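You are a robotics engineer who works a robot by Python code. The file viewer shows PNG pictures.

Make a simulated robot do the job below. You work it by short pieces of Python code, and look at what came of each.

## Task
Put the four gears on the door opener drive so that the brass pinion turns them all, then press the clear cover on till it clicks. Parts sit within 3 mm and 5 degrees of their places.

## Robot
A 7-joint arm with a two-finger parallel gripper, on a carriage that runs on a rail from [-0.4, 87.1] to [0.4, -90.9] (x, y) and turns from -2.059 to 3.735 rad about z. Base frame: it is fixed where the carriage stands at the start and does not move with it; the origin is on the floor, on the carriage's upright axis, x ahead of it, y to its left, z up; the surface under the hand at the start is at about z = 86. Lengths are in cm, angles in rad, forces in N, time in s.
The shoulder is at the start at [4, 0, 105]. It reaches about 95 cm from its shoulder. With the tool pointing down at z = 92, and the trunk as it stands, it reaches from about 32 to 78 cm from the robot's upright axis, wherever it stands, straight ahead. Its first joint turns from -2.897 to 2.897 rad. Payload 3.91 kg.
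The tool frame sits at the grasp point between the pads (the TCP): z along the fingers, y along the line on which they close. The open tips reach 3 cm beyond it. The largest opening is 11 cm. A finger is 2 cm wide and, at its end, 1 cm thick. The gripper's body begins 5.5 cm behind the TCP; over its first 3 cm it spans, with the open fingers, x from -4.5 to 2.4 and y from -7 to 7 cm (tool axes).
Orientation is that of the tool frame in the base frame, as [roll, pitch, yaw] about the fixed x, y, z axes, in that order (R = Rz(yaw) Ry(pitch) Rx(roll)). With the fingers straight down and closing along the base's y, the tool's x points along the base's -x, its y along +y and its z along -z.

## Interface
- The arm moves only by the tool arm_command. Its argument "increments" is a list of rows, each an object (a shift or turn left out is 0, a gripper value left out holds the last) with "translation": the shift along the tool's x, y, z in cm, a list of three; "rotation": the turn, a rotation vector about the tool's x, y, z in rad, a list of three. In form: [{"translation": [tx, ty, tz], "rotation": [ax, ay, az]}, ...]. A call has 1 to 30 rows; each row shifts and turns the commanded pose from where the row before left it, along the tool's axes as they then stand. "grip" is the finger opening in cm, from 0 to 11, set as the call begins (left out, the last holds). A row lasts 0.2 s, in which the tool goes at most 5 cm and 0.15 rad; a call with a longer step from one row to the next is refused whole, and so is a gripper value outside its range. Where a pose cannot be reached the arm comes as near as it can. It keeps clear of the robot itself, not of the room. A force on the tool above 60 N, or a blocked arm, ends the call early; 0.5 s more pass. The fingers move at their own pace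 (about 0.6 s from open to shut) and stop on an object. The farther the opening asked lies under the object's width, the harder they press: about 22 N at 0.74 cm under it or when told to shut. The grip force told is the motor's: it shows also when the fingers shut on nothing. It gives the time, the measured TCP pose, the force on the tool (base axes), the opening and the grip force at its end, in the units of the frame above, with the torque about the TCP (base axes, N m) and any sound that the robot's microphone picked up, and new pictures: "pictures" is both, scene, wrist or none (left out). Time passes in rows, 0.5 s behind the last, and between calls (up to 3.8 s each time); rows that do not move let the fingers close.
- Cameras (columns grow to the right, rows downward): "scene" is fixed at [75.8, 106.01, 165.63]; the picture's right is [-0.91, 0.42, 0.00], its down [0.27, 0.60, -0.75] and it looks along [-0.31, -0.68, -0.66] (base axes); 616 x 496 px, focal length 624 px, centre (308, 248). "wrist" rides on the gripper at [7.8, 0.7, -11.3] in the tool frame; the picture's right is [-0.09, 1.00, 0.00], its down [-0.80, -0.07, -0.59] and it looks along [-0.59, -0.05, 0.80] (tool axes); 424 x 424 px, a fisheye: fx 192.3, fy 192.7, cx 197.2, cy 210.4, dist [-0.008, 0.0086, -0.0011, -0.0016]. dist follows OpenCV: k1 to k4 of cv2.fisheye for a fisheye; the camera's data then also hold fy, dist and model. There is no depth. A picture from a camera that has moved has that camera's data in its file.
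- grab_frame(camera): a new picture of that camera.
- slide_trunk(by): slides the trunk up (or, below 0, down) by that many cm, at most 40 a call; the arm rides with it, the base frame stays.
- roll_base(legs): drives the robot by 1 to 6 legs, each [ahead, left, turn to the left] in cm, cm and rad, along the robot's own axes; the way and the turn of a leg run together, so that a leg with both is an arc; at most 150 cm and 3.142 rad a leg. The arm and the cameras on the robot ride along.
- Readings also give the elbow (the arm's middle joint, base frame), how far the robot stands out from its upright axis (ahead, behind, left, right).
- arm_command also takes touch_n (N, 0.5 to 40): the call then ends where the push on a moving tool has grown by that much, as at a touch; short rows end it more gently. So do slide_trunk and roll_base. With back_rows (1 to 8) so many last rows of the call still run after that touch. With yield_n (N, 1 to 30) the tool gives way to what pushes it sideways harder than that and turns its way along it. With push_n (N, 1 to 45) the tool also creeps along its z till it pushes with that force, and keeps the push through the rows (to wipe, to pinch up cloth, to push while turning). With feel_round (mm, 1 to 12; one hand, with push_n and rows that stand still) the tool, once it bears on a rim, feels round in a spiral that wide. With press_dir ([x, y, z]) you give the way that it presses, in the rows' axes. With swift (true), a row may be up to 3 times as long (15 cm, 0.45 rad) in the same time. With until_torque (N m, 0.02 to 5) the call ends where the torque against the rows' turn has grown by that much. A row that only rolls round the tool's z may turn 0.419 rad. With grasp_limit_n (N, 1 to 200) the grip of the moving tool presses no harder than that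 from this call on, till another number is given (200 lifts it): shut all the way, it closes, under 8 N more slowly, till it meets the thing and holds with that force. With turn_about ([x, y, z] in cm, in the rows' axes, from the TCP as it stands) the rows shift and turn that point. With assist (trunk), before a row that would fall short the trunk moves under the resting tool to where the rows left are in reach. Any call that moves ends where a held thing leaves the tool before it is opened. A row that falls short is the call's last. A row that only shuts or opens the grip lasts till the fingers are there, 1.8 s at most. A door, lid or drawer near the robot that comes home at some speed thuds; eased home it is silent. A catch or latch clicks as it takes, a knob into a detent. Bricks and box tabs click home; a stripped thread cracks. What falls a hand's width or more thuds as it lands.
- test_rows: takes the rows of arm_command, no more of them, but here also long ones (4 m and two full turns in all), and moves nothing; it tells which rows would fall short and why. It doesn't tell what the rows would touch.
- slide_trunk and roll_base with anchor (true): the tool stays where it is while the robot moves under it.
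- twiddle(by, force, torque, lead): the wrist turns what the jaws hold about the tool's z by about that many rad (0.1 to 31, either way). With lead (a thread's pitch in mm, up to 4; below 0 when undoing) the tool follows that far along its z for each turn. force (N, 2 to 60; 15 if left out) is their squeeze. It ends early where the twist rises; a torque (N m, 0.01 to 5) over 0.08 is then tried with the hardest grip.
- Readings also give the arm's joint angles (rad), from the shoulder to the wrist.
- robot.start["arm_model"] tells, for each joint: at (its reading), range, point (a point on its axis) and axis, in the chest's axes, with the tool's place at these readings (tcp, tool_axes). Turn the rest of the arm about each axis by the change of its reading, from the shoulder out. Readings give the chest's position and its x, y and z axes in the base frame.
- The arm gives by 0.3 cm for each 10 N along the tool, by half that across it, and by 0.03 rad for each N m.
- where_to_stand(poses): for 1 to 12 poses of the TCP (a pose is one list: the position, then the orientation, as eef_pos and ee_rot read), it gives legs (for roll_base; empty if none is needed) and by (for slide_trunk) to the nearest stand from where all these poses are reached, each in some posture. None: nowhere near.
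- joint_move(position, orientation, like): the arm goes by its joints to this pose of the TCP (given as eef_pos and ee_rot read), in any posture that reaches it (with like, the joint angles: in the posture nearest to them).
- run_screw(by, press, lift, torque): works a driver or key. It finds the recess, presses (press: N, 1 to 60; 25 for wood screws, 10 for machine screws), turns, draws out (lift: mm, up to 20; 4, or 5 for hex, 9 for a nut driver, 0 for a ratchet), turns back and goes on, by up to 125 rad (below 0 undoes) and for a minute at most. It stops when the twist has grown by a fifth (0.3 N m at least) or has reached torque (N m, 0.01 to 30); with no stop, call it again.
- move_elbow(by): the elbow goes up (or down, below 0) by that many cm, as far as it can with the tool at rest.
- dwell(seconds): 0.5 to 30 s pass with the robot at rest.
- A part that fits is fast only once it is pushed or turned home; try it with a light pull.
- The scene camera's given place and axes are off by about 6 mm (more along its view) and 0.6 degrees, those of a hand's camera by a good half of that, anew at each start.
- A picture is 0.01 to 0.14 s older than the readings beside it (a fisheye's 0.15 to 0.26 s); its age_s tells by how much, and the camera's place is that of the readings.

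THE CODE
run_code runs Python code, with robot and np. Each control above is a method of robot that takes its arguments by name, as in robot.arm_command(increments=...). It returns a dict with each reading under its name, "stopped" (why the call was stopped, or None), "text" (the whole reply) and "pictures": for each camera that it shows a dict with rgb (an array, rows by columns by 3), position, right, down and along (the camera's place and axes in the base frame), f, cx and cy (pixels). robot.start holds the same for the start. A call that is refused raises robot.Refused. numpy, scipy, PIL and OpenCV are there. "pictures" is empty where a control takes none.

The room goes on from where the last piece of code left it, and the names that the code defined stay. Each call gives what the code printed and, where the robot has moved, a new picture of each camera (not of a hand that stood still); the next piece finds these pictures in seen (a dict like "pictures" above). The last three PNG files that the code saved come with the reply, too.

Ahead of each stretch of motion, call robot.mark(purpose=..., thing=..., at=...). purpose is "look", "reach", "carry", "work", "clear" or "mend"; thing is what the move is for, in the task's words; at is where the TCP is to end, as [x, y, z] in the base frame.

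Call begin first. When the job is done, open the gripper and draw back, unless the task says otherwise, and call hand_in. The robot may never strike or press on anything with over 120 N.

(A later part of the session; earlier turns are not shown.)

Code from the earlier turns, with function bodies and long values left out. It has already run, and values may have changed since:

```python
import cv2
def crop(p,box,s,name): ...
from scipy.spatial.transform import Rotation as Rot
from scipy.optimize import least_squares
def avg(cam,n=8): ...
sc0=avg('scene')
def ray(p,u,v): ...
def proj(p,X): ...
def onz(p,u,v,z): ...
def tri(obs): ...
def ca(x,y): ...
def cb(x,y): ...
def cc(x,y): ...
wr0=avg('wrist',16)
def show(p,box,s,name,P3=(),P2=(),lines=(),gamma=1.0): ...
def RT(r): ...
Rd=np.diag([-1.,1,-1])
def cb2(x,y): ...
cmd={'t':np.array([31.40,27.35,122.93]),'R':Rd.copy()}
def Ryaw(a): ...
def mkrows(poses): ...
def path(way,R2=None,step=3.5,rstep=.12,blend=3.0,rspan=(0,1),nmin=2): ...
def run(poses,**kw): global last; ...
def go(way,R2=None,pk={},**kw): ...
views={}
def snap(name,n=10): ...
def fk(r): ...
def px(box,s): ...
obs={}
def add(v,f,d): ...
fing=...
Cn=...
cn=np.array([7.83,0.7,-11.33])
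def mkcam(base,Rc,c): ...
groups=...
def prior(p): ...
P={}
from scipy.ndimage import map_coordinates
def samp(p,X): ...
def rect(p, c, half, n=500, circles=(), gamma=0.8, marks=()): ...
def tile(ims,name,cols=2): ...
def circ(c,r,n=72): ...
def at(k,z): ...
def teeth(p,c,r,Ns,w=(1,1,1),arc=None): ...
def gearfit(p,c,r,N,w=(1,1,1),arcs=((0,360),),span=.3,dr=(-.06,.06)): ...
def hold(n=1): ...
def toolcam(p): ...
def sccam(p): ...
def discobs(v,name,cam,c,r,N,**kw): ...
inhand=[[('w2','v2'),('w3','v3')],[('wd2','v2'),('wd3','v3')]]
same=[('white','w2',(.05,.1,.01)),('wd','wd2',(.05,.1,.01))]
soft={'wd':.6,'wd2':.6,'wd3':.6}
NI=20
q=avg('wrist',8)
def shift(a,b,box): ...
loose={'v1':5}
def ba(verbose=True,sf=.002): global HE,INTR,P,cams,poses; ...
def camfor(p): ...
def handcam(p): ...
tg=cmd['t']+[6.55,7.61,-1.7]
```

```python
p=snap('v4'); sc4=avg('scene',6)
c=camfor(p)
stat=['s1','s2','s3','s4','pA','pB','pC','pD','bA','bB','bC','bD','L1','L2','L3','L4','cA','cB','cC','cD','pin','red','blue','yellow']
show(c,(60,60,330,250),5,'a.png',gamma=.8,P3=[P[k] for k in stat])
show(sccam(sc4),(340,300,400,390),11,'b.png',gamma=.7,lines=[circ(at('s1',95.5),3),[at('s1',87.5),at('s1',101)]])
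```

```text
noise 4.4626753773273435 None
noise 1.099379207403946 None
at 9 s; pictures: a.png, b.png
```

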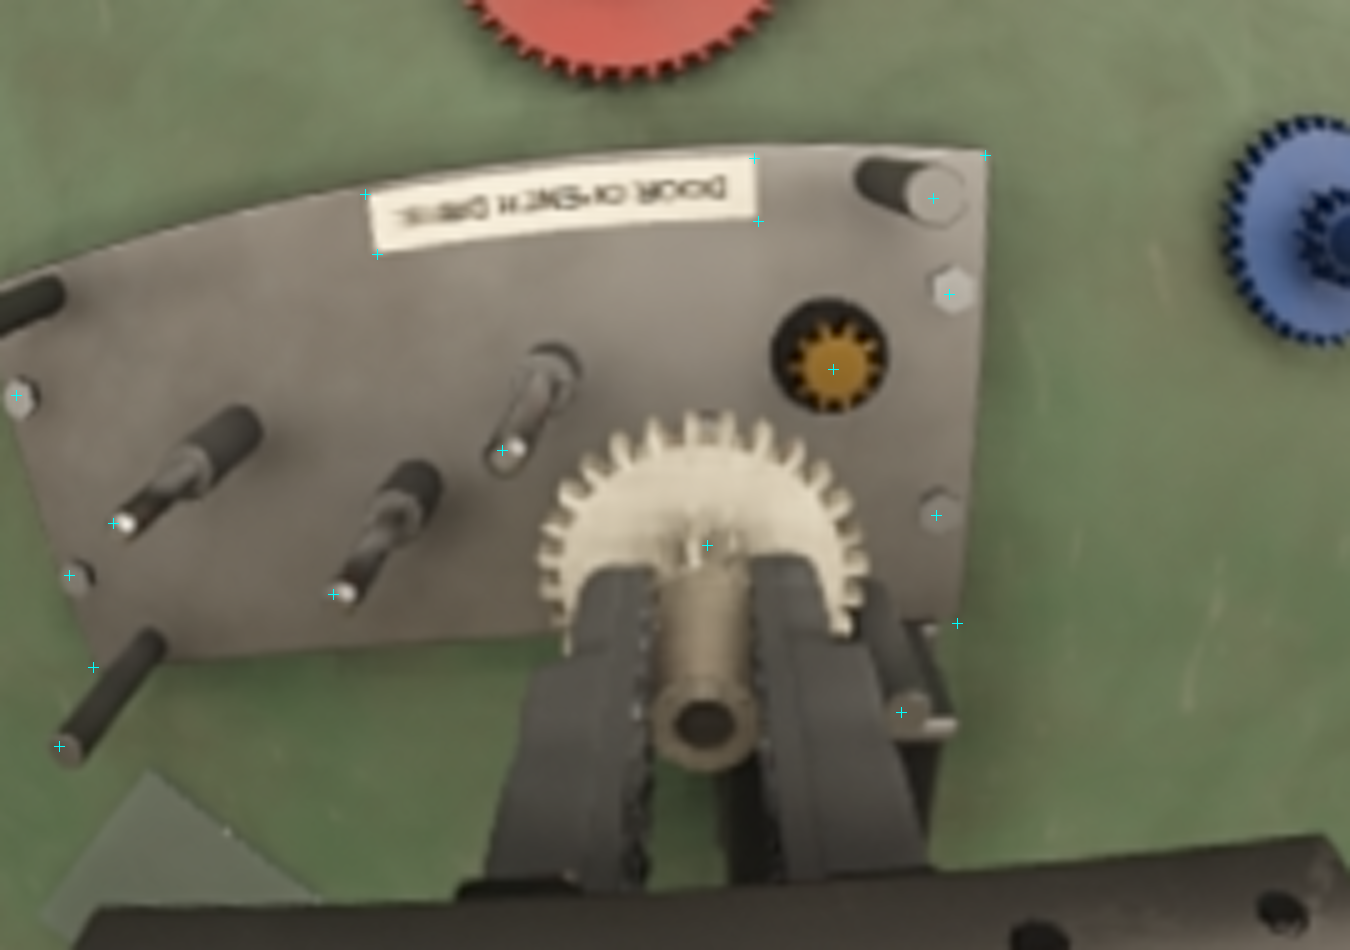

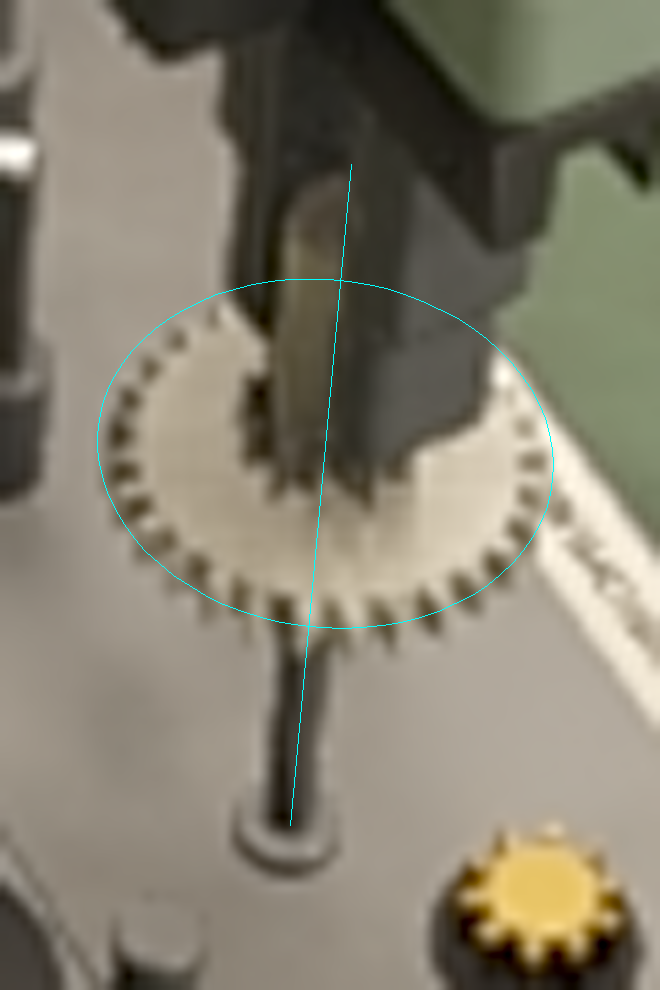

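```python
f=px((60,60),5)
add('v4',f,{'L1':(368,196),'L2':(378,254),'L3':(757,215),'L4':(757,156),'pC':(935,196),'bC':(954,289),'bD':(940,513),'pin':(836,367),'cC':(989,151),'pD':(908,711),'bA':(19,399),'bB':(76,579),'pB':(67,751),
 's2':(508,453),'s3':(342,596),'s4':(122,526),'w4':(706,724),'k2':(150,769)})
def blob(p,uv,r=3.5,dark=True):
    g=p['f32'].sum(-1); uv=np.array(uv,float)
    for i in range(8):
        yy,xx=np.mgrid[-r:r+.01:.25,-r:r+.01:.25]; m=xx**2+yy**2<=r*r
        v=map_coordinates(g,[uv[1]+yy[m],uv[0]+xx[m]],order=1)*(-1 if dark else 1)
        w=np.clip(v-(v.max()+np.percentile(v,25))/2,0,None); uv+=[w@xx[m]/w.sum(),w@yy[m]/w.sum()]
    return uv
c=camfor(views['v4'])
for k,r in(('red',5.5),('blue',3.2),('yellow',2.5)):
    obs[('v4',k)]=blob(c,proj(c,P[k]),r); print(k,obs[('v4',k)]-proj(c,P[k]))
discobs('v4','wd4',c,at('s1',95.5),2.72,28,arcs=((85,275),),span=.15)
discobs('sc','wd4',sccam(sc4),at('s1',95.5),2.72,28,arcs=((-80,170),),span=.15)
soft.update({'wd4':.6,'s1':.5,'s2':.5,'s3':.5,'s4':.5,'cA':.6,'cC':.6})
inhand[0].append(('w4','v4')); inhand[1].append(('wd4','v4')); P['w4']=at('s1',99.9)
ba()
print(P['s1']-P['wd4'],P['s1']-P['w4'])
print('pin',gearfit(cams['v4'],P['pin'],1.0,10,w=(1,1,0),span=.1))
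print(gearfit(cams['v4'],P['wd4'],2.72,28,arcs=((85,275),),span=.1))
show(cams['v4'],(65,115,185,220),10,'a.png',gamma=.8,lines=[circ(at(k,z),r) for k,zc in(('s2',88.7),('s3',89.7),('s4',90.7)) for z,r in((87.32,.8),(zc,.8),(93.6,.4))])
```

```text
red [-0.12262711 -0.26766225]
blue [ 0.85941191 -1.04016727]
yellow [0.96458407 1.22697579]
v4 wd4 (28, array([41.872, 54.782]), 51.5, 2.59)
sc wd4 (28, array([41.874, 54.91 ]), 40.7, 2.34)
cost 60.91811827487746 344 he [-0.2267 -0.1714  0.1931  0.006  -0.0052  0.0021] [0.086 0.043 0.16  0.002 0.003 0.002] sc [-0.834 -0.577 -0.285 -0.004  0.    -0.003] fing [ 0.19 -0.04] intr [-0.0004  0.0001  0.1394  0.1358 -0.0002  0.0002]
v0 [ 31.45  27.4  123.02] -cmd [0.05 0.05 0.09] [ 0.038  0.018  0.018  0.001 -0.     0.001]
v1 [30.27 27.35 97.26] -cmd [ 0.02 -0.05  0.26] [ 0.159 -0.055  0.385  0.004 -0.001  0.003]
v2 [30.25 27.42 91.39] -cmd [-0.17  0.01 -0.11] [-0.019 -0.032 -0.034 -0.001  0.     0.001]
v3 [ 35.36  47.26 101.5 ] -cmd [-0.15  0.04 -0.14] [-0.019  0.052 -0.006  0.     0.001  0.002]
v4 [41.87 54.7  99.76] -cmd [-0.19 -0.13 -0.18] [-0.001 -0.032  0.009 -0.    -0.001 -0.004]
L1 [34.83 47.06 87.3 ] [0.1  0.06 0.17] {}
L2 [36.38 47.14 87.32] [0.1  0.06 0.17] {}
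L3 [36.3  56.37 87.33] [0.1  0.06 0.18] {'v2': (-0.4, -0.7), 'v4': (0.5, 0.6)}
L4 [34.78 56.36 87.32] [0.1  0.06 0.18] {}
bA [38.1  35.44 87.65] [0.1  0.06 0.18] {}
bB [44.05 35.43 87.64] [0.11 0.07 0.18] {}
bC [38.   61.01 87.64] [0.11 0.07 0.18] {}
bD [43.99 61.02 87.64] [0.11 0.07 0.18] {}
blue [35.32 72.13 90.51] [0.12 0.09 0.18] {}
cA [34.46 34.48 87.31] [0.11 0.07 0.18] {'v0': (-0.5, -0.5), 'v3': (-1.0, -0.5), 'v2': (0.4, 0.6)}
cB [47.58 34.74 87.31] [0.12 0.09 0.18] {'v0': (0.1, 0.7)}
cC [34.48 61.87 87.3 ] [0.11 0.08 0.18] {'sc': (0.4, -0.8), 'v2': (0.8, 0.2)}
cD [47.48 62.09 87.31] [0.12 0.09 0.18] {}
h1 [60.38 33.54 86.65] [0.14 0.11 0.19] {}
h2 [65.51 34.68 86.65] [0.14 0.12 0.19] {}
h3 [66.99 39.27 86.65] [0.14 0.13 0.19] {}
h4 [71.23 39.93 86.65] [0.15 0.14 0.19] {}
k1 [60.09 24.46 86.65] [0.14 0.12 0.19] {}
k2 [52.23 34.54 86.65] [0.12 0.09 0.19] {}
k3 [70.67 48.95 86.65] [0.15 0.13 0.19] {}
k4 [78.65 38.82 86.65] [0.16 0.16 0.19] {}
knob [65.16 37.07 88.31] [0.14 0.13 0.21] {}
pA [35.39 37.21 92.97] [0.1  0.06 0.17] {'v0': (0.4, 0.9)}
pB [46.76 37.26 92.96] [0.11 0.07 0.17] {'v0': (0.5, -0.4)}
pC [35.33 59.22 92.96] [0.1  0.06 0.17] {}
pD [46.64 59.28 92.97] [0.11 0.07 0.17] {}
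pin [39.8  58.02 88.57] [0.1  0.07 0.18] {}
red [28.67 53.59 88.53] [0.1  0.06 0.18] {}
s1 [41.96 54.93 93.88] [0.11 0.08 0.17] {}
s2 [39.81 51.2  93.88] [0.1  0.06 0.17] {}
s3 [42.56 47.22 93.88] [0.1  0.06 0.17] {'v1': (-0.6, 0.7)}
s4 [40.36 42.34 93.87] [0.1  0.07 0.17] {}
w2 [30.36 27.42 91.5 ] [0.1  0.06 0.18] {}
w3 [ 35.47  47.27 101.61] [0.1  0.05 0.17] {'sc': (0.8, 0.5)}
w4 [41.98 54.71 99.87] [0.11 0.06 0.18] {}
wd [30.32 27.41 87.05] [0.11 0.08 0.19] {}
wd2 [30.31 27.45 87.05] [0.11 0.07 0.19] {}
wd3 [35.41 47.3  97.15] [0.1  0.06 0.18] {}
wd4 [41.92 54.75 95.42] [0.11 0.06 0.18] {'sc': (-0.8, -0.7)}
white [30.35 27.38 91.5 ] [0.1  0.07 0.18] {}
yellow [39.97 27.13 89.49] [0.11 0.07 0.18] {}
[ 0.0425516   0.17656134 -1.54174518] [-0.01748674  0.21382848 -5.99654065]
pin (10, array([39.832, 58.016]), 17.6, 16.8)
(28, array([41.922, 54.741]), 51.2, 2.27)
at 9 s; pictures: a.png
```

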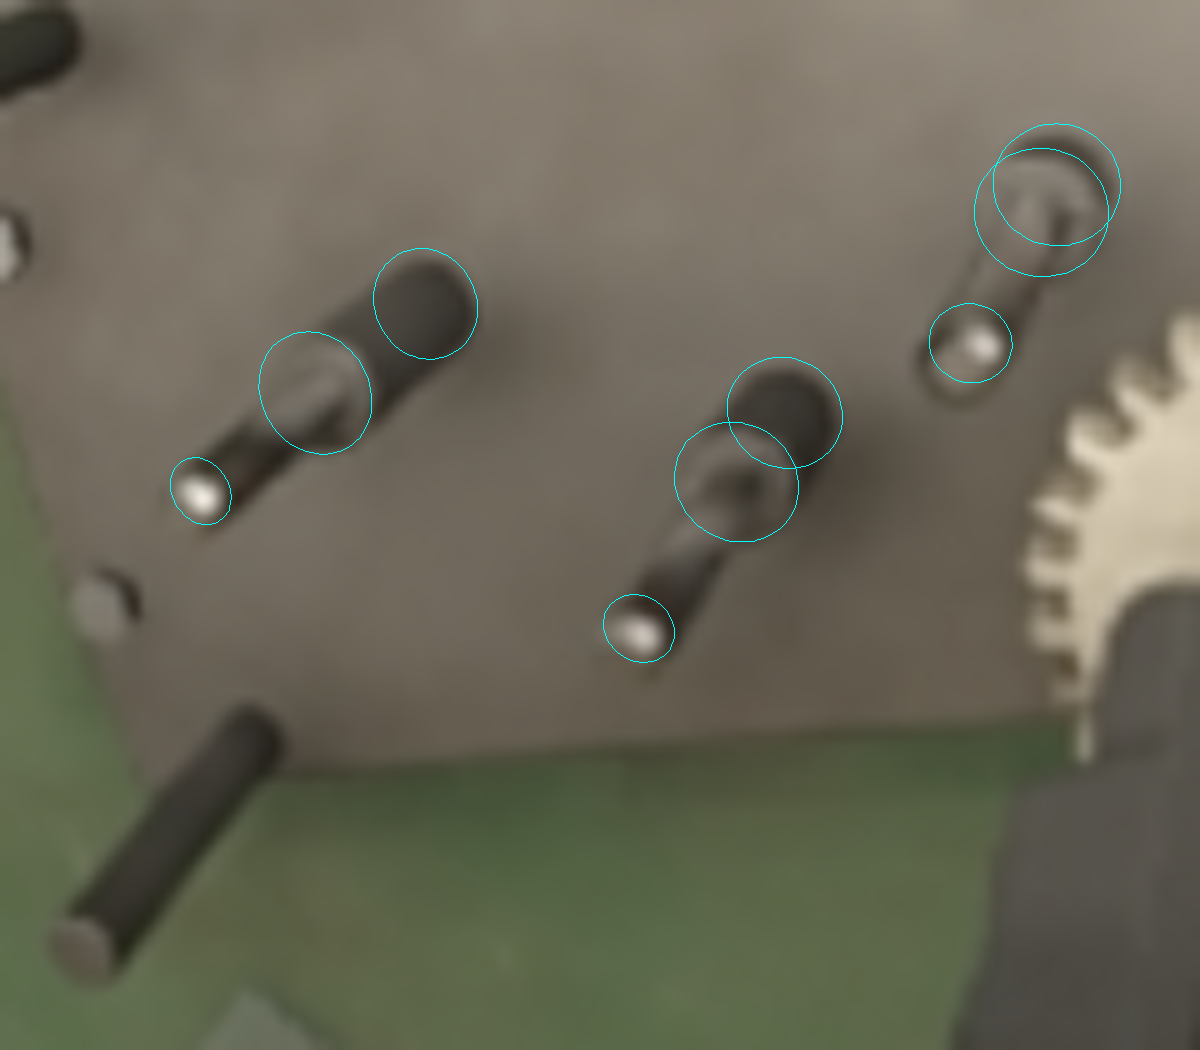

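```python
a=cmd['t']+[.07,.14,-.5]
r=run([(a,cmd['R'])]+[(np.r_[a[:2],z],cmd['R']) for z in np.linspace(a[2],92.5,17)[1:]],touch_n=6)
```

```text
clock: 13.3
eef_pos: [42.12, 54.92, 92.76]
ee_rot: [3.139, -0.001, -3.09]
wrist_force: [-0.9, -0.3, 0.5]
wrist_torque: [0.01, -0.01, 0.0]
finger_gap: 1.49
gripper_force: 21.9
joint angles: [-0.665, 0.55, 0.103, 1.787, -0.07, 0.808, 0.749]
elbow: [21.83, 34.46, 135.47]
joints allow a turn about the tool's z of: [3.142, -4.538]
trunk travel left (down, up): [-49.5, 9.5]
robot x, y, heading: [-0.06, 20.27, -0.003]
stands out: [47.9, 20.9, 88.1, 132.1]
chest position: [-0.09, 20.13, 105.01]
chest axes: [[1.0, -0.0033, 0.0], [0.0033, 1.0, 0.0], [0.0, 0.0, 1.0]]
stopped in row 17: the force on the tool changed by as much as was asked; the commanded pose now lies on the row's line, as far along as the tool got
cmd [42.13 54.97 92.5 ]
at 13 s; pictures: scene, wrist
```

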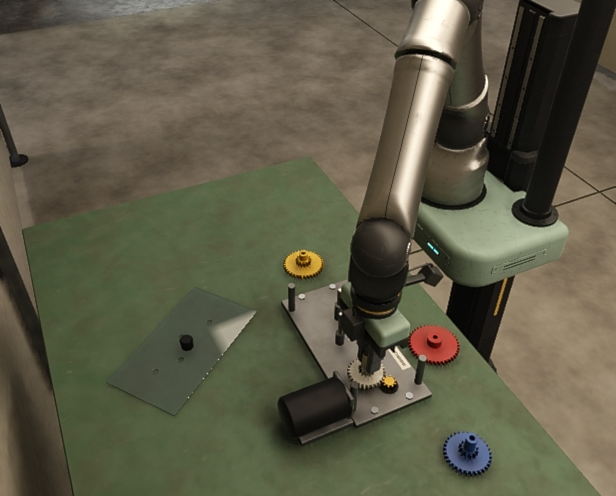

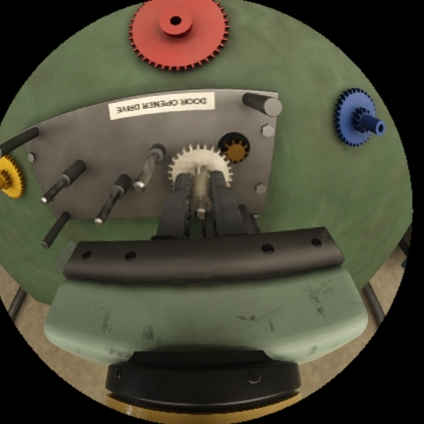

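```python
cmd['t'][2]=92.78
p=snap('v5'); sc5=avg('scene',6)
c=camfor(p)
show(c,(90,80,300,240),6,'a.png',gamma=.8,P3=[P[k] for k in stat])
show(sccam(sc5),(340,345,410,405),14,'b.png',gamma=.7)
print(shift(views['v4'],views['v5'],(180,152,220,172)))
```

```text
noise 1.430127251818551 None
noise 1.100400824448741 None
[-0.03410879  0.5143658 ]
at 13 s; pictures: a.png, b.png
```

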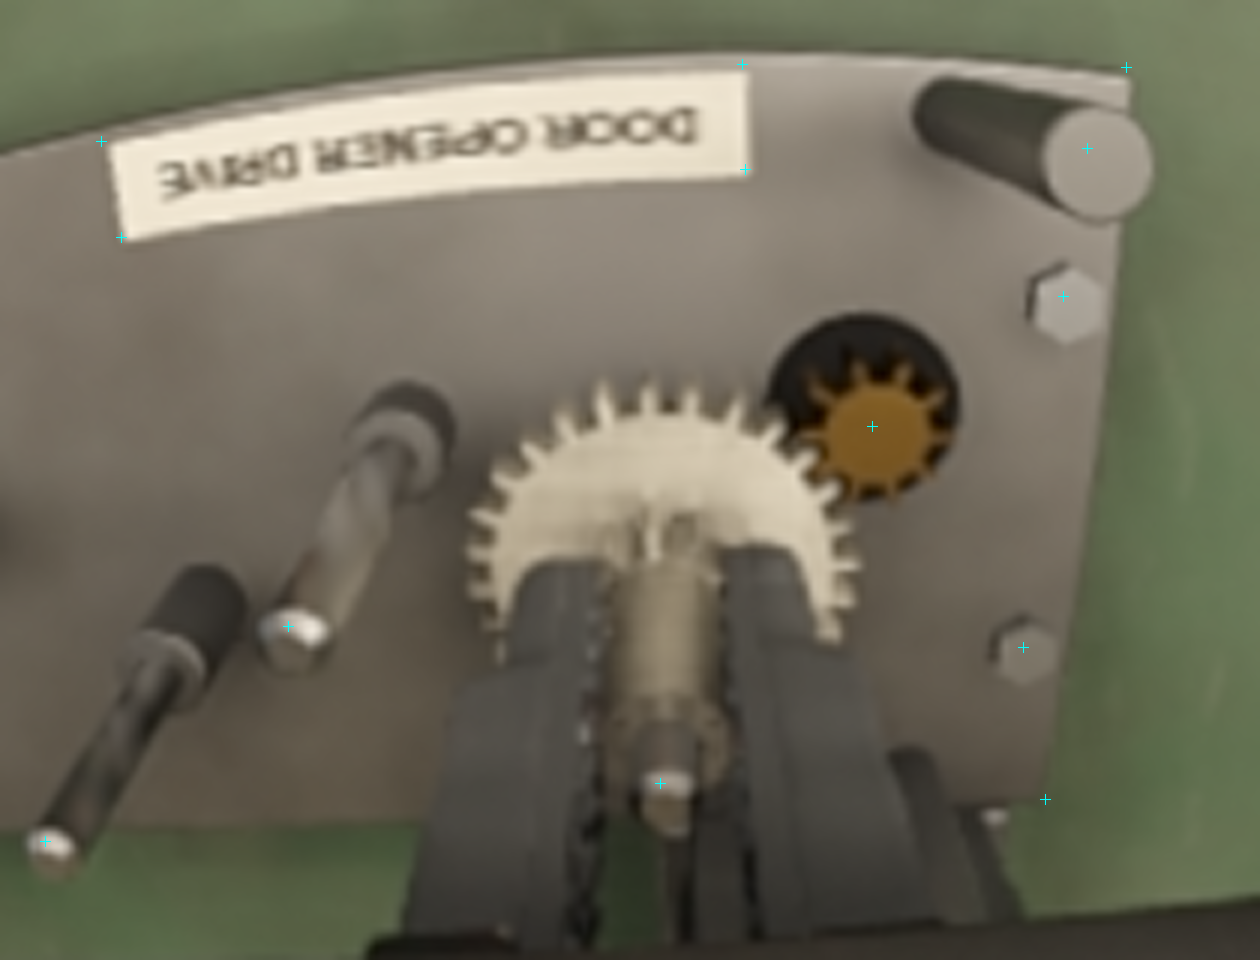

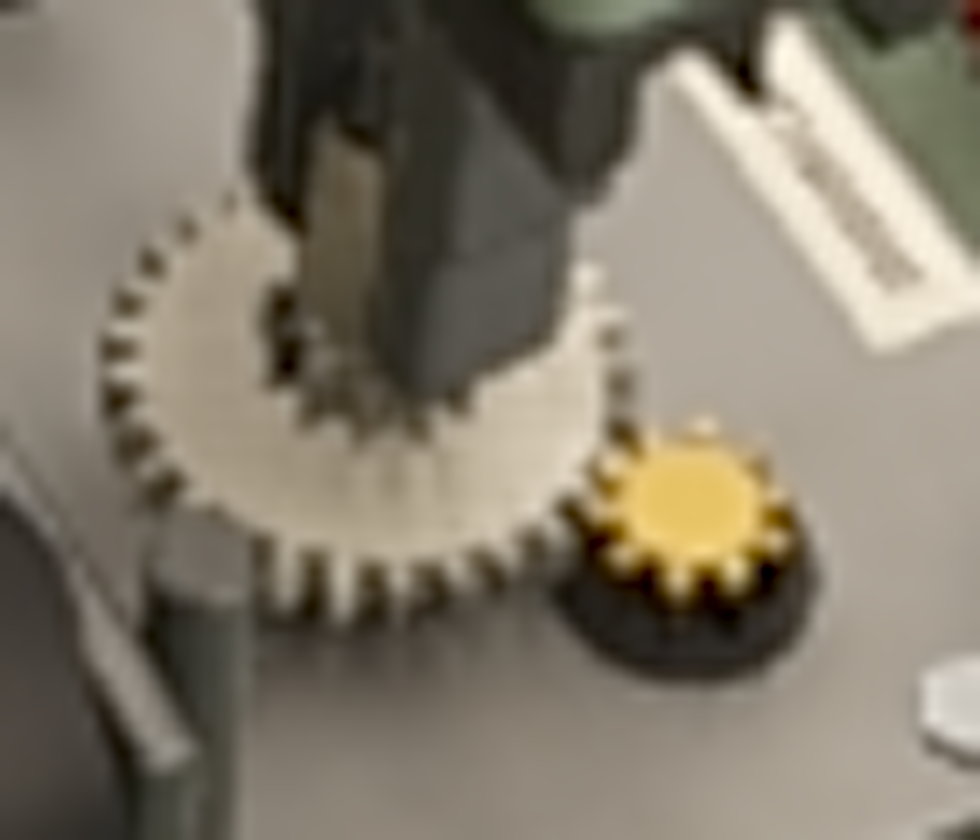

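```python
add('v5',px((90,80),6),{'L1':(106,144),'L2':(125,243),'L3':(749,175),'L4':(748,71),'pC':(1097,163),'bC':(1068,305),'bD':(1028,655),'pin':(877,433),'cC':(1131,77),'s2':(295,636),'s3':(51,850),'s1':(666,792)})
c=camfor(views['v5'])
for k,r in(('red',7),('blue',3.2)):
    obs[('v5',k)]=blob(c,proj(c,P[k])+[1,1],r); print(k,obs[('v5',k)]-proj(c,P[k]))
ba(False)
for k in('s1','s2','s3','s4','blue','yellow','red','pin'): print(k,P[k].round(2))
print(gearfit(cams['v5'],at('s1',88.35),2.72,28,arcs=((85,275),),span=.1))
robot.mark(purpose='clear',thing='white gear',at=[42,54.9,99])
run(hold(1),grip=3.5)
off=np.array([.14,.07,.12])
g=at('blue',91.7)+off
robot.mark(purpose='reach',thing='blue gear',at=[float(x) for x in at('blue',91.7)])
go([np.r_[cmd['t'][:2],100],np.r_[g[:2],99],g],Rd,pk=dict(step=3.5,blend=3))
```

```text
red [1.69378919 0.91046019]
blue [0.41820928 1.90570661]
cost 65.24304684928093 372 he [-0.2111 -0.1749  0.1958  0.0055 -0.0058  0.0023] [0.085 0.041 0.16  0.002 0.003 0.002] sc [-0.74  -0.548 -0.242 -0.004  0.    -0.004] fing [ 0.19 -0.04] intr [-0.0002  0.0001  0.1672  0.0638 -0.0001  0.0001]
v0 [ 31.44  27.4  123.02] -cmd [0.04 0.05 0.09] [ 0.033  0.018  0.022  0.001 -0.     0.   ]
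v1 [30.28 27.36 97.26] -cmd [ 0.03 -0.04  0.26] [ 0.166 -0.042  0.389  0.003 -0.001  0.002]
v2 [30.26 27.42 91.39] -cmd [-0.16  0.01 -0.11] [-0.011 -0.03  -0.037 -0.001  0.     0.   ]
v3 [ 35.38  47.28 101.5 ] -cmd [-0.13  0.06 -0.14] [0.003 0.068 0.002 0.    0.001 0.002]
v4 [41.9  54.72 99.78] -cmd [-0.16 -0.11 -0.16] [ 0.034 -0.01   0.024 -0.    -0.001 -0.004]
v5 [42.03 54.94 92.75] -cmd [-0.1  -0.03 -0.03] [-0.06  -0.04  -0.025 -0.    -0.     0.001]
s1 [42.   54.95 93.88]
s2 [39.85 51.22 93.87]
s3 [42.61 47.24 93.88]
s4 [40.39 42.36 93.87]
blue [35.39 72.18 90.51]
yellow [39.99 27.14 89.48]
red [28.71 53.64 88.5 ]
pin [39.84 58.05 88.56]
(28, array([42.123, 54.97 ]), 60.2, 2.45)
clock: 13.9
eef_pos: [42.12, 54.92, 92.76]
ee_rot: [3.139, -0.001, -3.09]
wrist_force: [-0.1, 0.3, -0.3]
mean force: [-0.26, 0.16, -0.14]
wrist_torque: [-0.02, 0.0, 0.03]
finger_gap: 3.5
gripper_force: 0.0
joint angles: [-0.663, 0.55, 0.103, 1.787, -0.07, 0.808, 0.749]
elbow: [21.83, 34.46, 135.47]
joints allow a turn about the tool's z of: [3.142, -4.538]
trunk travel left (down, up): [-49.5, 9.5]
robot x, y, heading: [-0.06, 20.26, -0.003]
stands out: [47.9, 20.9, 88.1, 132.1]
chest position: [-0.09, 20.12, 105.02]
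chest axes: [[1.0, -0.0033, 0.0], [0.0033, 1.0, 0.0], [0.0, 0.0, 1.0]]
cmd [42.13 54.97 92.78]
clock: 16.5
eef_pos: [35.47, 72.12, 91.72]
ee_rot: [3.141, 0.0, 3.139]
wrist_force: [0.1, -0.6, 0.4]
wrist_torque: [0.04, -0.01, 0.01]
finger_gap: 3.5
gripper_force: 0.1
joint angles: [-0.956, 0.77, 0.115, 1.412, -0.098, 0.965, 1.096]
elbow: [20.13, 44.18, 129.75]
joints allow a turn about the tool's z of: [2.618, -4.712]
trunk travel left (down, up): [-49.5, 9.5]
robot x, y, heading: [-0.06, 20.26, -0.003]
stands out: [40.7, 20.9, 88.1, 132.1]
chest position: [-0.09, 20.13, 105.02]
chest axes: [[1.0, -0.0033, 0.0], [0.0033, 1.0, 0.0], [0.0, 0.0, 1.0]]
cmd [35.53 72.25 91.82]
at 17 s; pictures: scene, wrist
```

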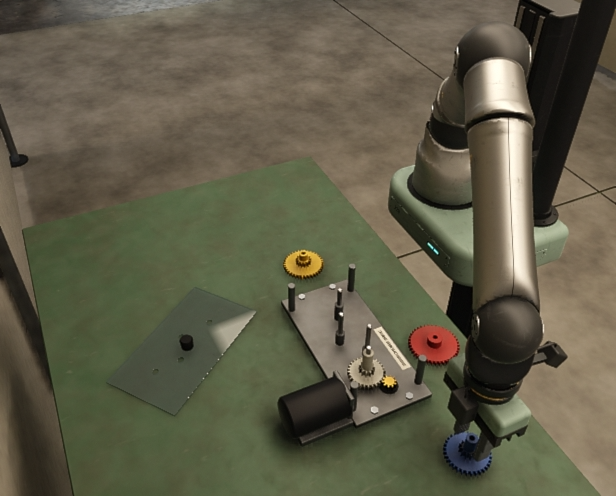

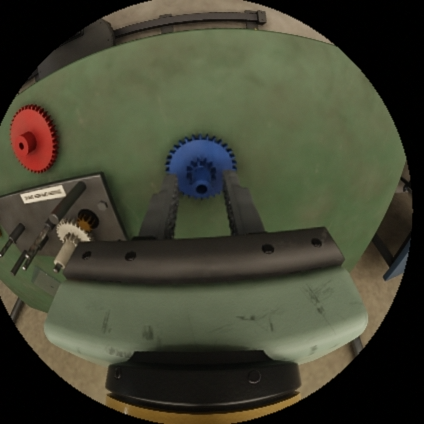

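```python
p=snap('v6'); sc6=avg('scene',6)
hc=handcam(p)
uv=blob(hc,proj(hc,[0,0,-1.2]),6); print(uv,onz(hc,*uv,-1.2))
for N in(31,32,33): print(gearfit(hc,[0,0,-4.65],3.12,N,w=(0,0,1),arcs=((80,280),),span=.2))
print('blue pinion');
for N in(11,12,13,14): print(gearfit(hc,[0,0,-3.6],1.2,N,w=(0,0,1),arcs=((70,290),),span=.1),gearfit(cams['sc'],at('blue',88.1),1.2,N,arcs=((-70,150),),span=.1))
print('white pinion')
for N in(10,11,12): print(gearfit(sccam(sc6),at('s1',89.4),1.1,N,arcs=((-50,170),),span=.1),gearfit(cams['v1'],at('white',88.1),1.1,N,arcs=((60,300),),span=.1))
print(gearfit(sccam(sc6),at('s1',88.35),2.72,28,arcs=((-110,110),),span=.1))
tile([rect(hc,[0,0,-3.6],2,500,circles=[1.0,1.4],gamma=.55),rect(sccam(sc6),at('s1',89.4),2,500,circles=[.85,1.3]),rect(cams['v1'],at('white',88.1),2,500,circles=[.85,1.3],gamma=1.5),
rect(cams['v5'],at('s1',89.4)+[.1,0,0],2,500,circles=[.85,1.3]),rect(cams['sc'],at('blue',88.1),2,500,circles=[1.0,1.4],gamma=.6),rect(hc,[0,0,-4.65],3.8,500,circles=[3.4],gamma=.55)],'a.png',3)
show(hc,(155,125,250,215),11,'b.png',gamma=.55)
show(sccam(sc6),(340,335,410,405),14,'c.png',gamma=.8)
```

```text
noise 2.5483661581063166 None
noise 1.0992053575185394 None
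[201.42358049 188.43170993] [-0.40497784  0.13187402 -1.2       ]
(31, array([-0.082,  0.004]), 4.9, -3.23)
(32, array([-0.267,  0.118]), 10.5, -3.28)
(33, array([-0.183,  0.11 ]), 10.8, 2.2)
blue pinion
(11, array([-0.191, -0.17 ]), 3.3, 7.98) (11, array([35.458, 72.222]), 19.7, 5.3)
(12, array([-0.069, -0.22 ]), 2.5, -11.28) (12, array([35.367, 72.133]), 19.3, 8.04)
(13, array([-0.193,  0.036]), 3.1, -10.57) (13, array([35.281, 72.052]), 15.0, 10.69)
(14, array([-0.124, -0.015]), 2.2, 1.01) (14, array([35.378, 71.937]), 12.3, -6.59)
white pinion
(10, array([42.029, 54.936]), 33.7, -15.5) (10, array([30.339, 27.449]), 25.2, 5.86)
(11, array([41.957, 54.845]), 34.2, -9.22) (11, array([30.46 , 27.461]), 26.5, -9.57)
(12, array([41.897, 54.783]), 25.1, -4.38) (12, array([30.355, 27.316]), 18.0, -5.82)
(28, array([41.998, 54.937]), 46.6, 2.2)
at 17 s; pictures: a.png, b.png, c.png
```

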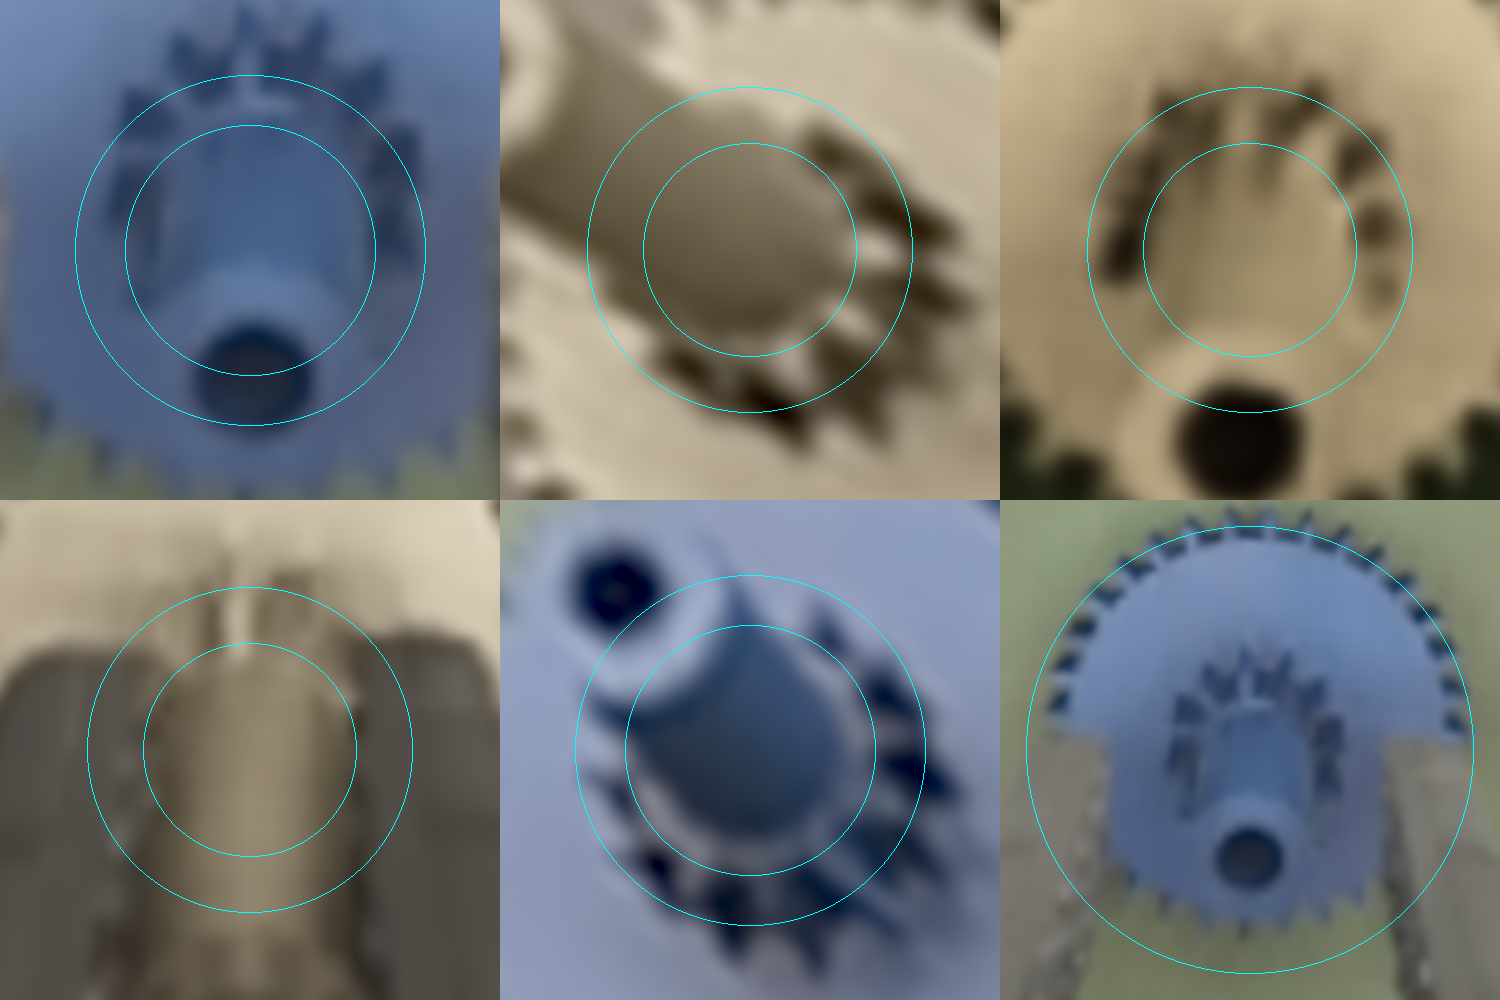

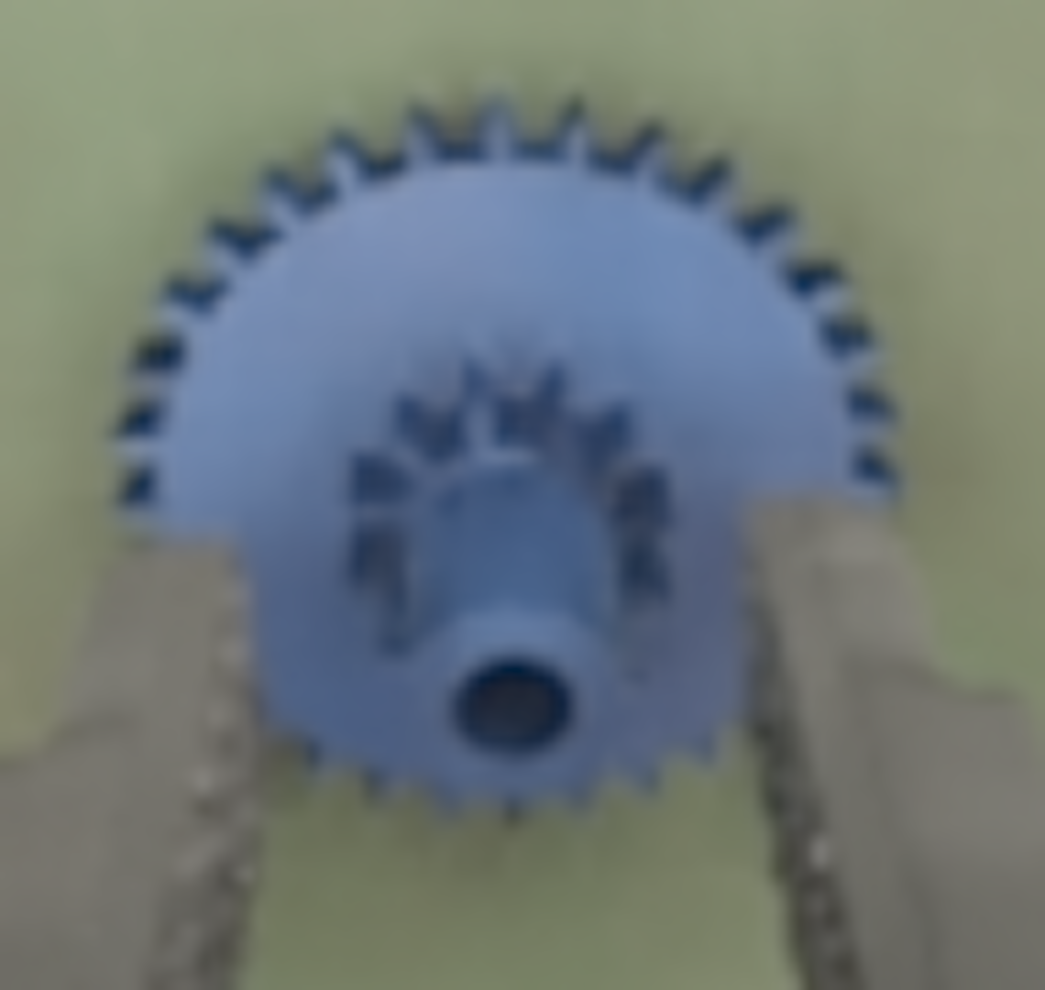

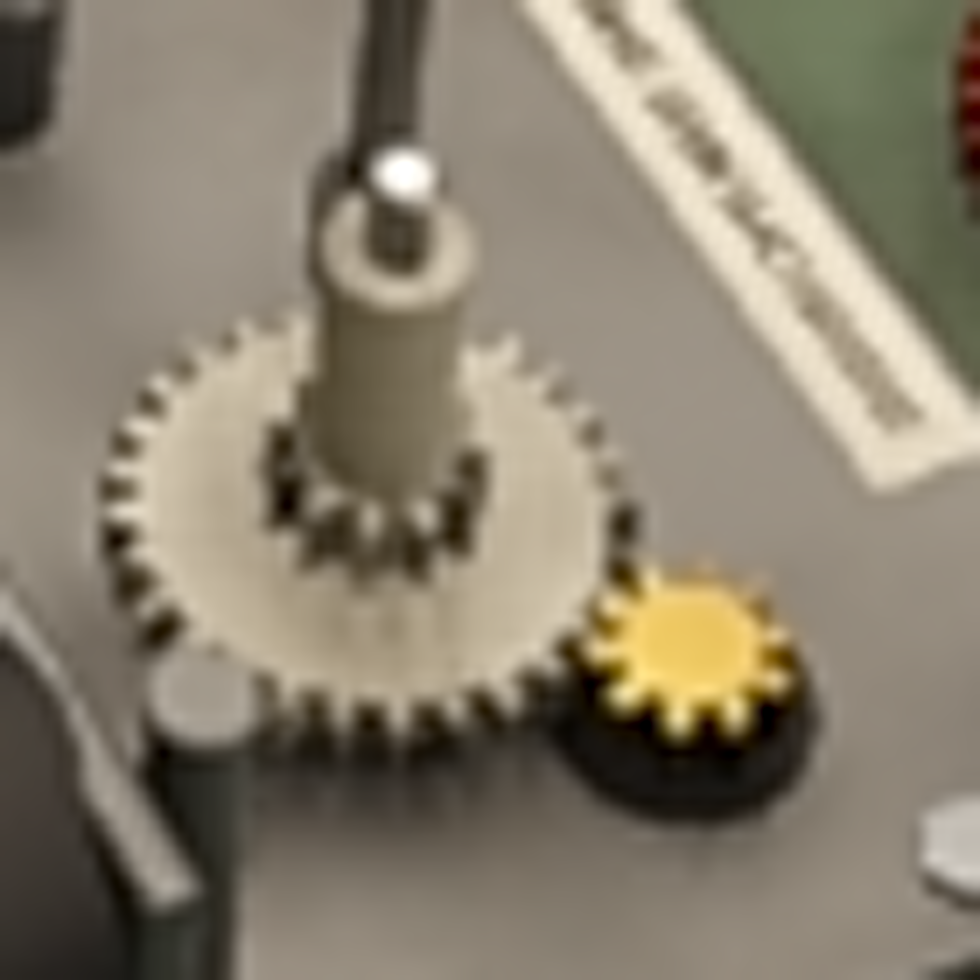

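```python
run([(cmd['t']+[-.12,.05,-.05],cmd['R'])],grip=0)
p=snap('v7'); hc=handcam(p); c=camfor(p)
uv=blob(hc,proj(hc,[0,0,-1.15]),6); print(uv,onz(hc,*uv,-1.15))
print(gearfit(hc,[0,0,-4.6],3.12,32,w=(0,0,1),arcs=((80,280),),span=.25))
for k,r in(('red',3),):
    obs[('v7',k)]=blob(c,proj(c,P[k]),r); print(k,obs[('v7',k)]-proj(c,P[k]))
show(hc,(155,125,250,215),11,'b.png',gamma=.55,P2=[uv])
show(c,(0,130,130,280),8,'a.png',gamma=.7,P3=[P[k] for k in stat])
```

```text
clock: 17.2
eef_pos: [35.26, 72.12, 91.91]
ee_rot: [3.141, 0.0, 3.137]
wrist_force: [0.5, -0.8, 2.4]
wrist_torque: [0.03, -0.02, 0.04]
finger_gap: 1.5
gripper_force: 22.4
joint angles: [-0.958, 0.768, 0.115, 1.414, -0.098, 0.963, 1.1]
elbow: [20.57, 44.26, 129.72]
joints allow a turn about the tool's z of: [2.618, -4.712]
trunk travel left (down, up): [-49.5, 9.5]
robot x, y, heading: [-0.06, 20.26, -0.003]
stands out: [40.5, 20.9, 88.1, 132.1]
chest position: [-0.09, 20.11, 105.02]
chest axes: [[1.0, -0.0034, 0.0], [0.0034, 1.0, 0.0001], [0.0, -0.0001, 1.0]]
cmd [35.41 72.3  91.77]
noise 3.256670837711277 None
[200.69698553 192.95283853] [-0.04747291  0.04848241 -1.15      ]
(32, array([-0.007,  0.013]), 10.1, -3.17)
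red [-0.72796665 -0.81361003]
at 17 s; pictures: scene, wrist, b.png, a.png
```

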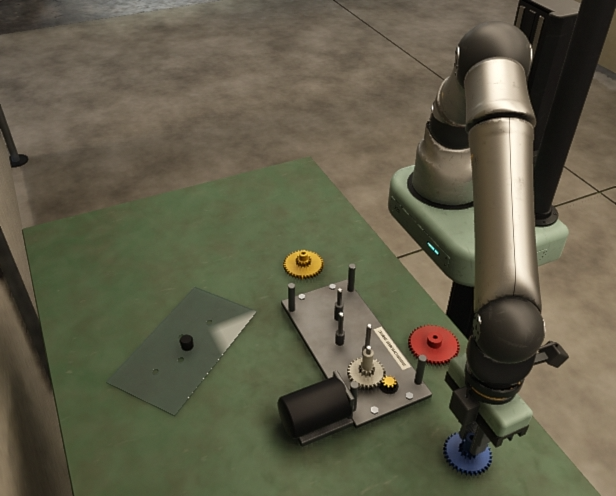

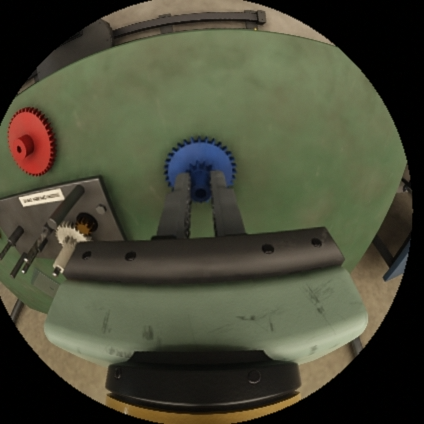

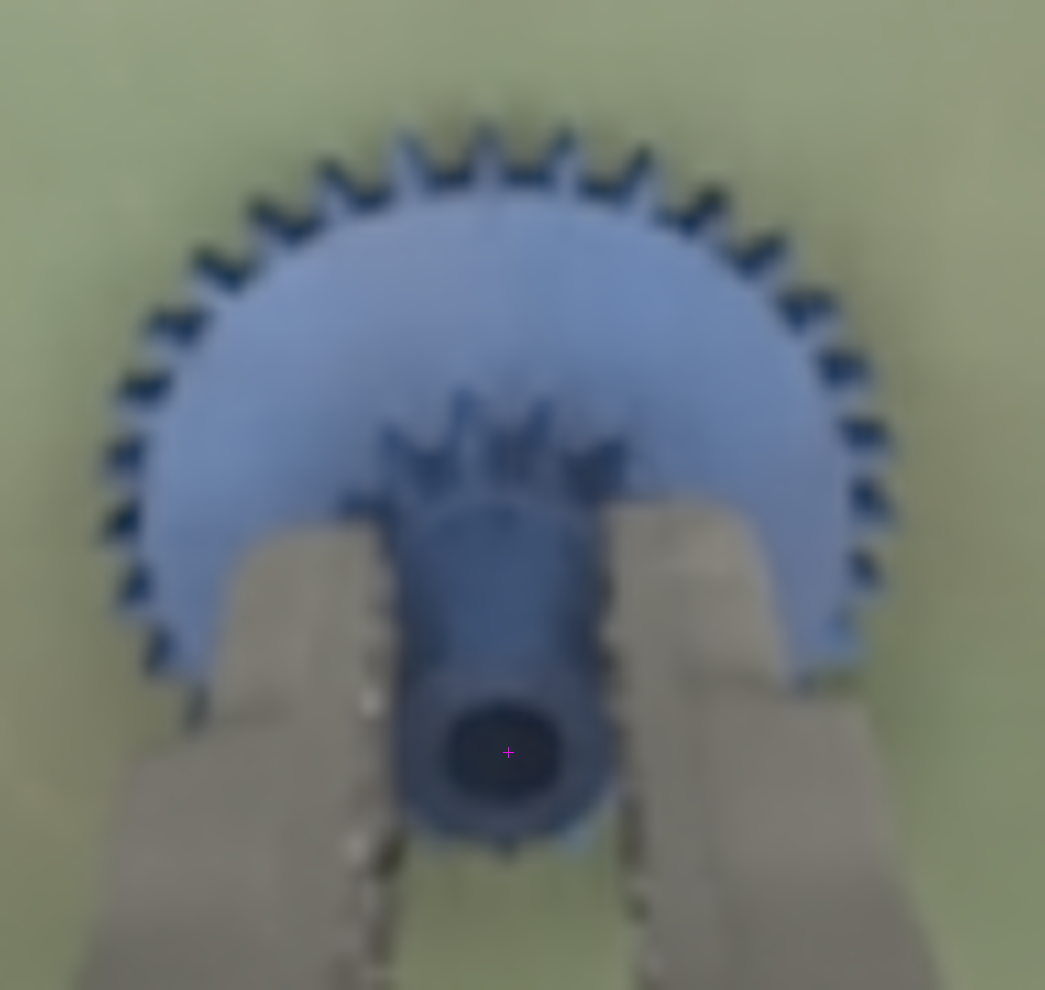

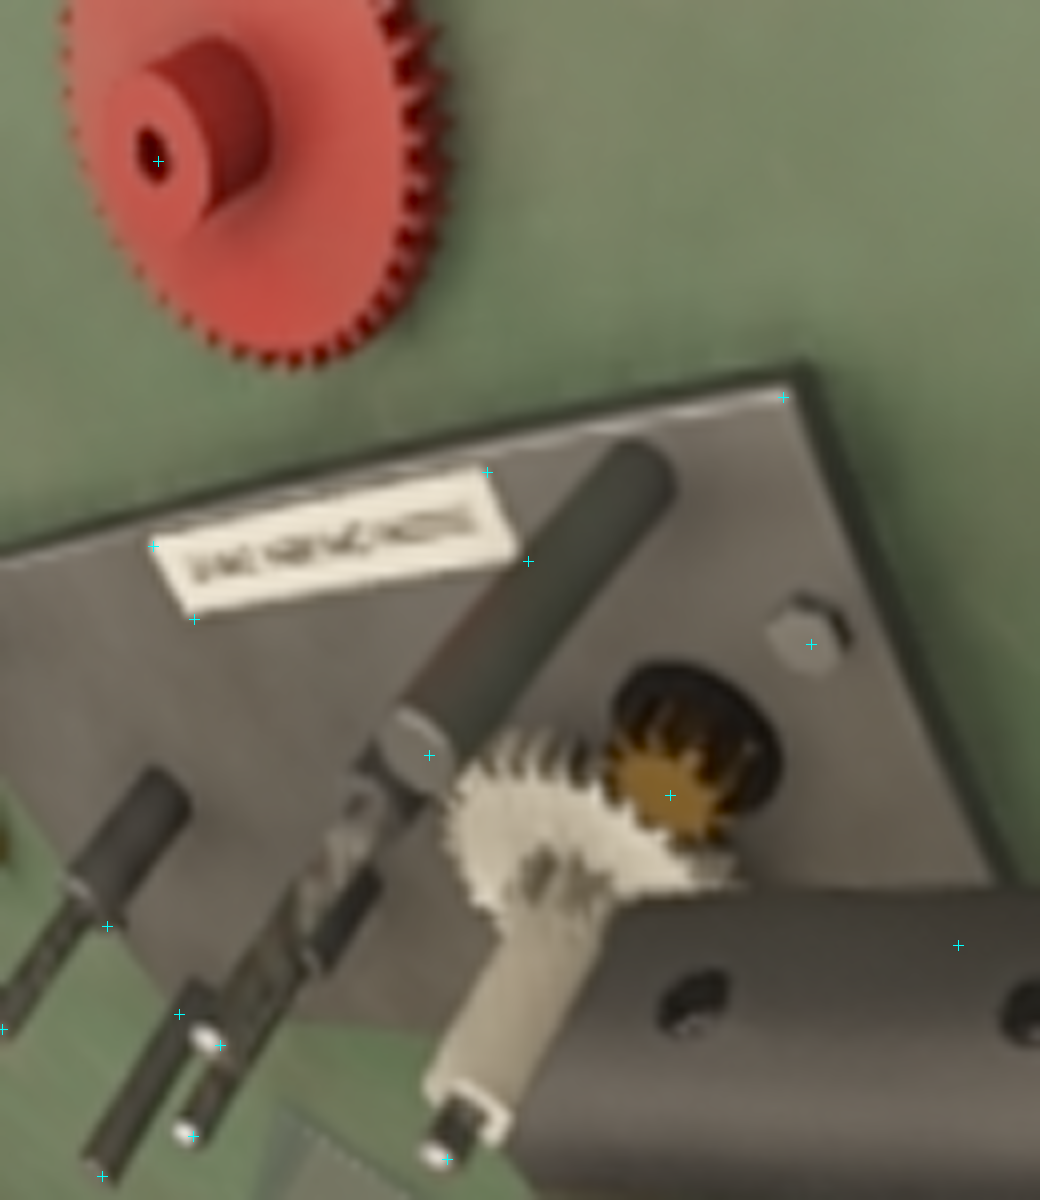

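```python
add('v7',px((0,130),8),{'L1':(146,539),'L2':(190,616),'L4':(484,466),'cC':(790,391),'bC':(805,641),'pC':(414,752),'pin':(662,792),'s2':(206,1040),'s3':(184,1133),'s1':(437,1155),'pB':(98,1171)})
loose['v4']=3
ba(False)
for k in('s1','s2','s3','s4','blue','yellow','red','pin'): print(k,P[k].round(2))
off=np.array([.10,.02,.08])
tg=at('s2',100.2)+off
robot.mark(purpose='carry',thing='blue gear',at=[float(x) for x in at('s2',93.9)])
ps=path([np.r_[cmd['t'][:2],101.5],np.r_[tg[:2],102.5],tg],Ryaw(np.radians(-2.85)),step=3.5,blend=5)
run(ps+[ps[-1]])
p=snap('v8'); sc8=avg('scene',6); c=camfor(p)
show(c,(60,60,330,250),5,'a.png',gamma=.8,P3=[P[k] for k in stat])
show(sccam(sc8),(335,285,405,390),10,'b.png',gamma=.7,lines=[circ(at('s2',95.6),3.4),[at('s2',88.7),at('s2',101)]])
```

```text
cost 64.8461034098726 396 he [-0.2082 -0.2     0.1987  0.0051 -0.0045  0.0002] [0.085 0.038 0.159 0.002 0.002 0.002] sc [-0.884 -0.631 -0.235 -0.004 -0.001 -0.004] fing [ 0.18 -0.04] intr [ 0.0002  0.      0.1037 -0.1884  0.      0.0002]
v0 [ 31.44  27.39 123.02] -cmd [0.04 0.04 0.09] [ 0.034  0.01   0.019  0.001 -0.    -0.   ]
v1 [30.28 27.37 97.28] -cmd [ 0.03 -0.03  0.28] [ 0.167 -0.03   0.406  0.003 -0.001  0.001]
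v2 [30.27 27.42 91.4 ] -cmd [-0.15  0.01 -0.1 ] [ 0.004 -0.029 -0.028 -0.001  0.     0.   ]
v3 [ 35.37  47.26 101.52] -cmd [-0.14  0.04 -0.12] [-0.009  0.054  0.014  0.     0.001  0.001]
v4 [41.85 54.71 99.8 ] -cmd [-0.21 -0.12 -0.14] [-0.018 -0.018  0.044 -0.001 -0.004 -0.008]
v5 [42.01 54.93 92.76] -cmd [-0.12 -0.04 -0.02] [-0.08  -0.046 -0.009  0.    -0.     0.   ]
v7 [35.32 72.11 91.8 ] -cmd [-0.09 -0.18  0.03] [ 0.052  0.02  -0.016 -0.001 -0.     0.001]
s1 [41.96 54.94 93.91]
s2 [39.81 51.21 93.91]
s3 [42.57 47.24 93.91]
s4 [40.35 42.36 93.91]
blue [35.38 72.15 90.54]
yellow [39.97 27.16 89.52]
red [28.7  53.63 88.52]
pin [39.81 58.03 88.6 ]
clock: 19.8
eef_pos: [39.94, 51.2, 100.25]
ee_rot: [3.14, 0.0, 3.094]
wrist_force: [-0.6, -0.3, 0.0]
wrist_torque: [-0.02, 0.01, 0.01]
finger_gap: 1.5
gripper_force: 21.6
joint angles: [-0.654, 0.347, 0.073, 1.871, -0.03, 0.923, 0.784]
elbow: [16.81, 30.33, 139.57]
joints allow a turn about the tool's z of: [3.142, -4.712]
trunk travel left (down, up): [-49.5, 9.5]
robot x, y, heading: [-0.06, 20.27, -0.003]
stands out: [45.7, 20.9, 88.1, 132.1]
chest position: [-0.09, 20.12, 105.02]
chest axes: [[1.0, -0.0033, 0.0], [0.0033, 1.0, 0.0001], [0.0, -0.0001, 1.0]]
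cmd [ 39.91  51.23 100.28]
noise 1.012107182171024 None
noise 1.0987294509779388 None
at 20 s; pictures: scene, wrist, a.png, b.png
```

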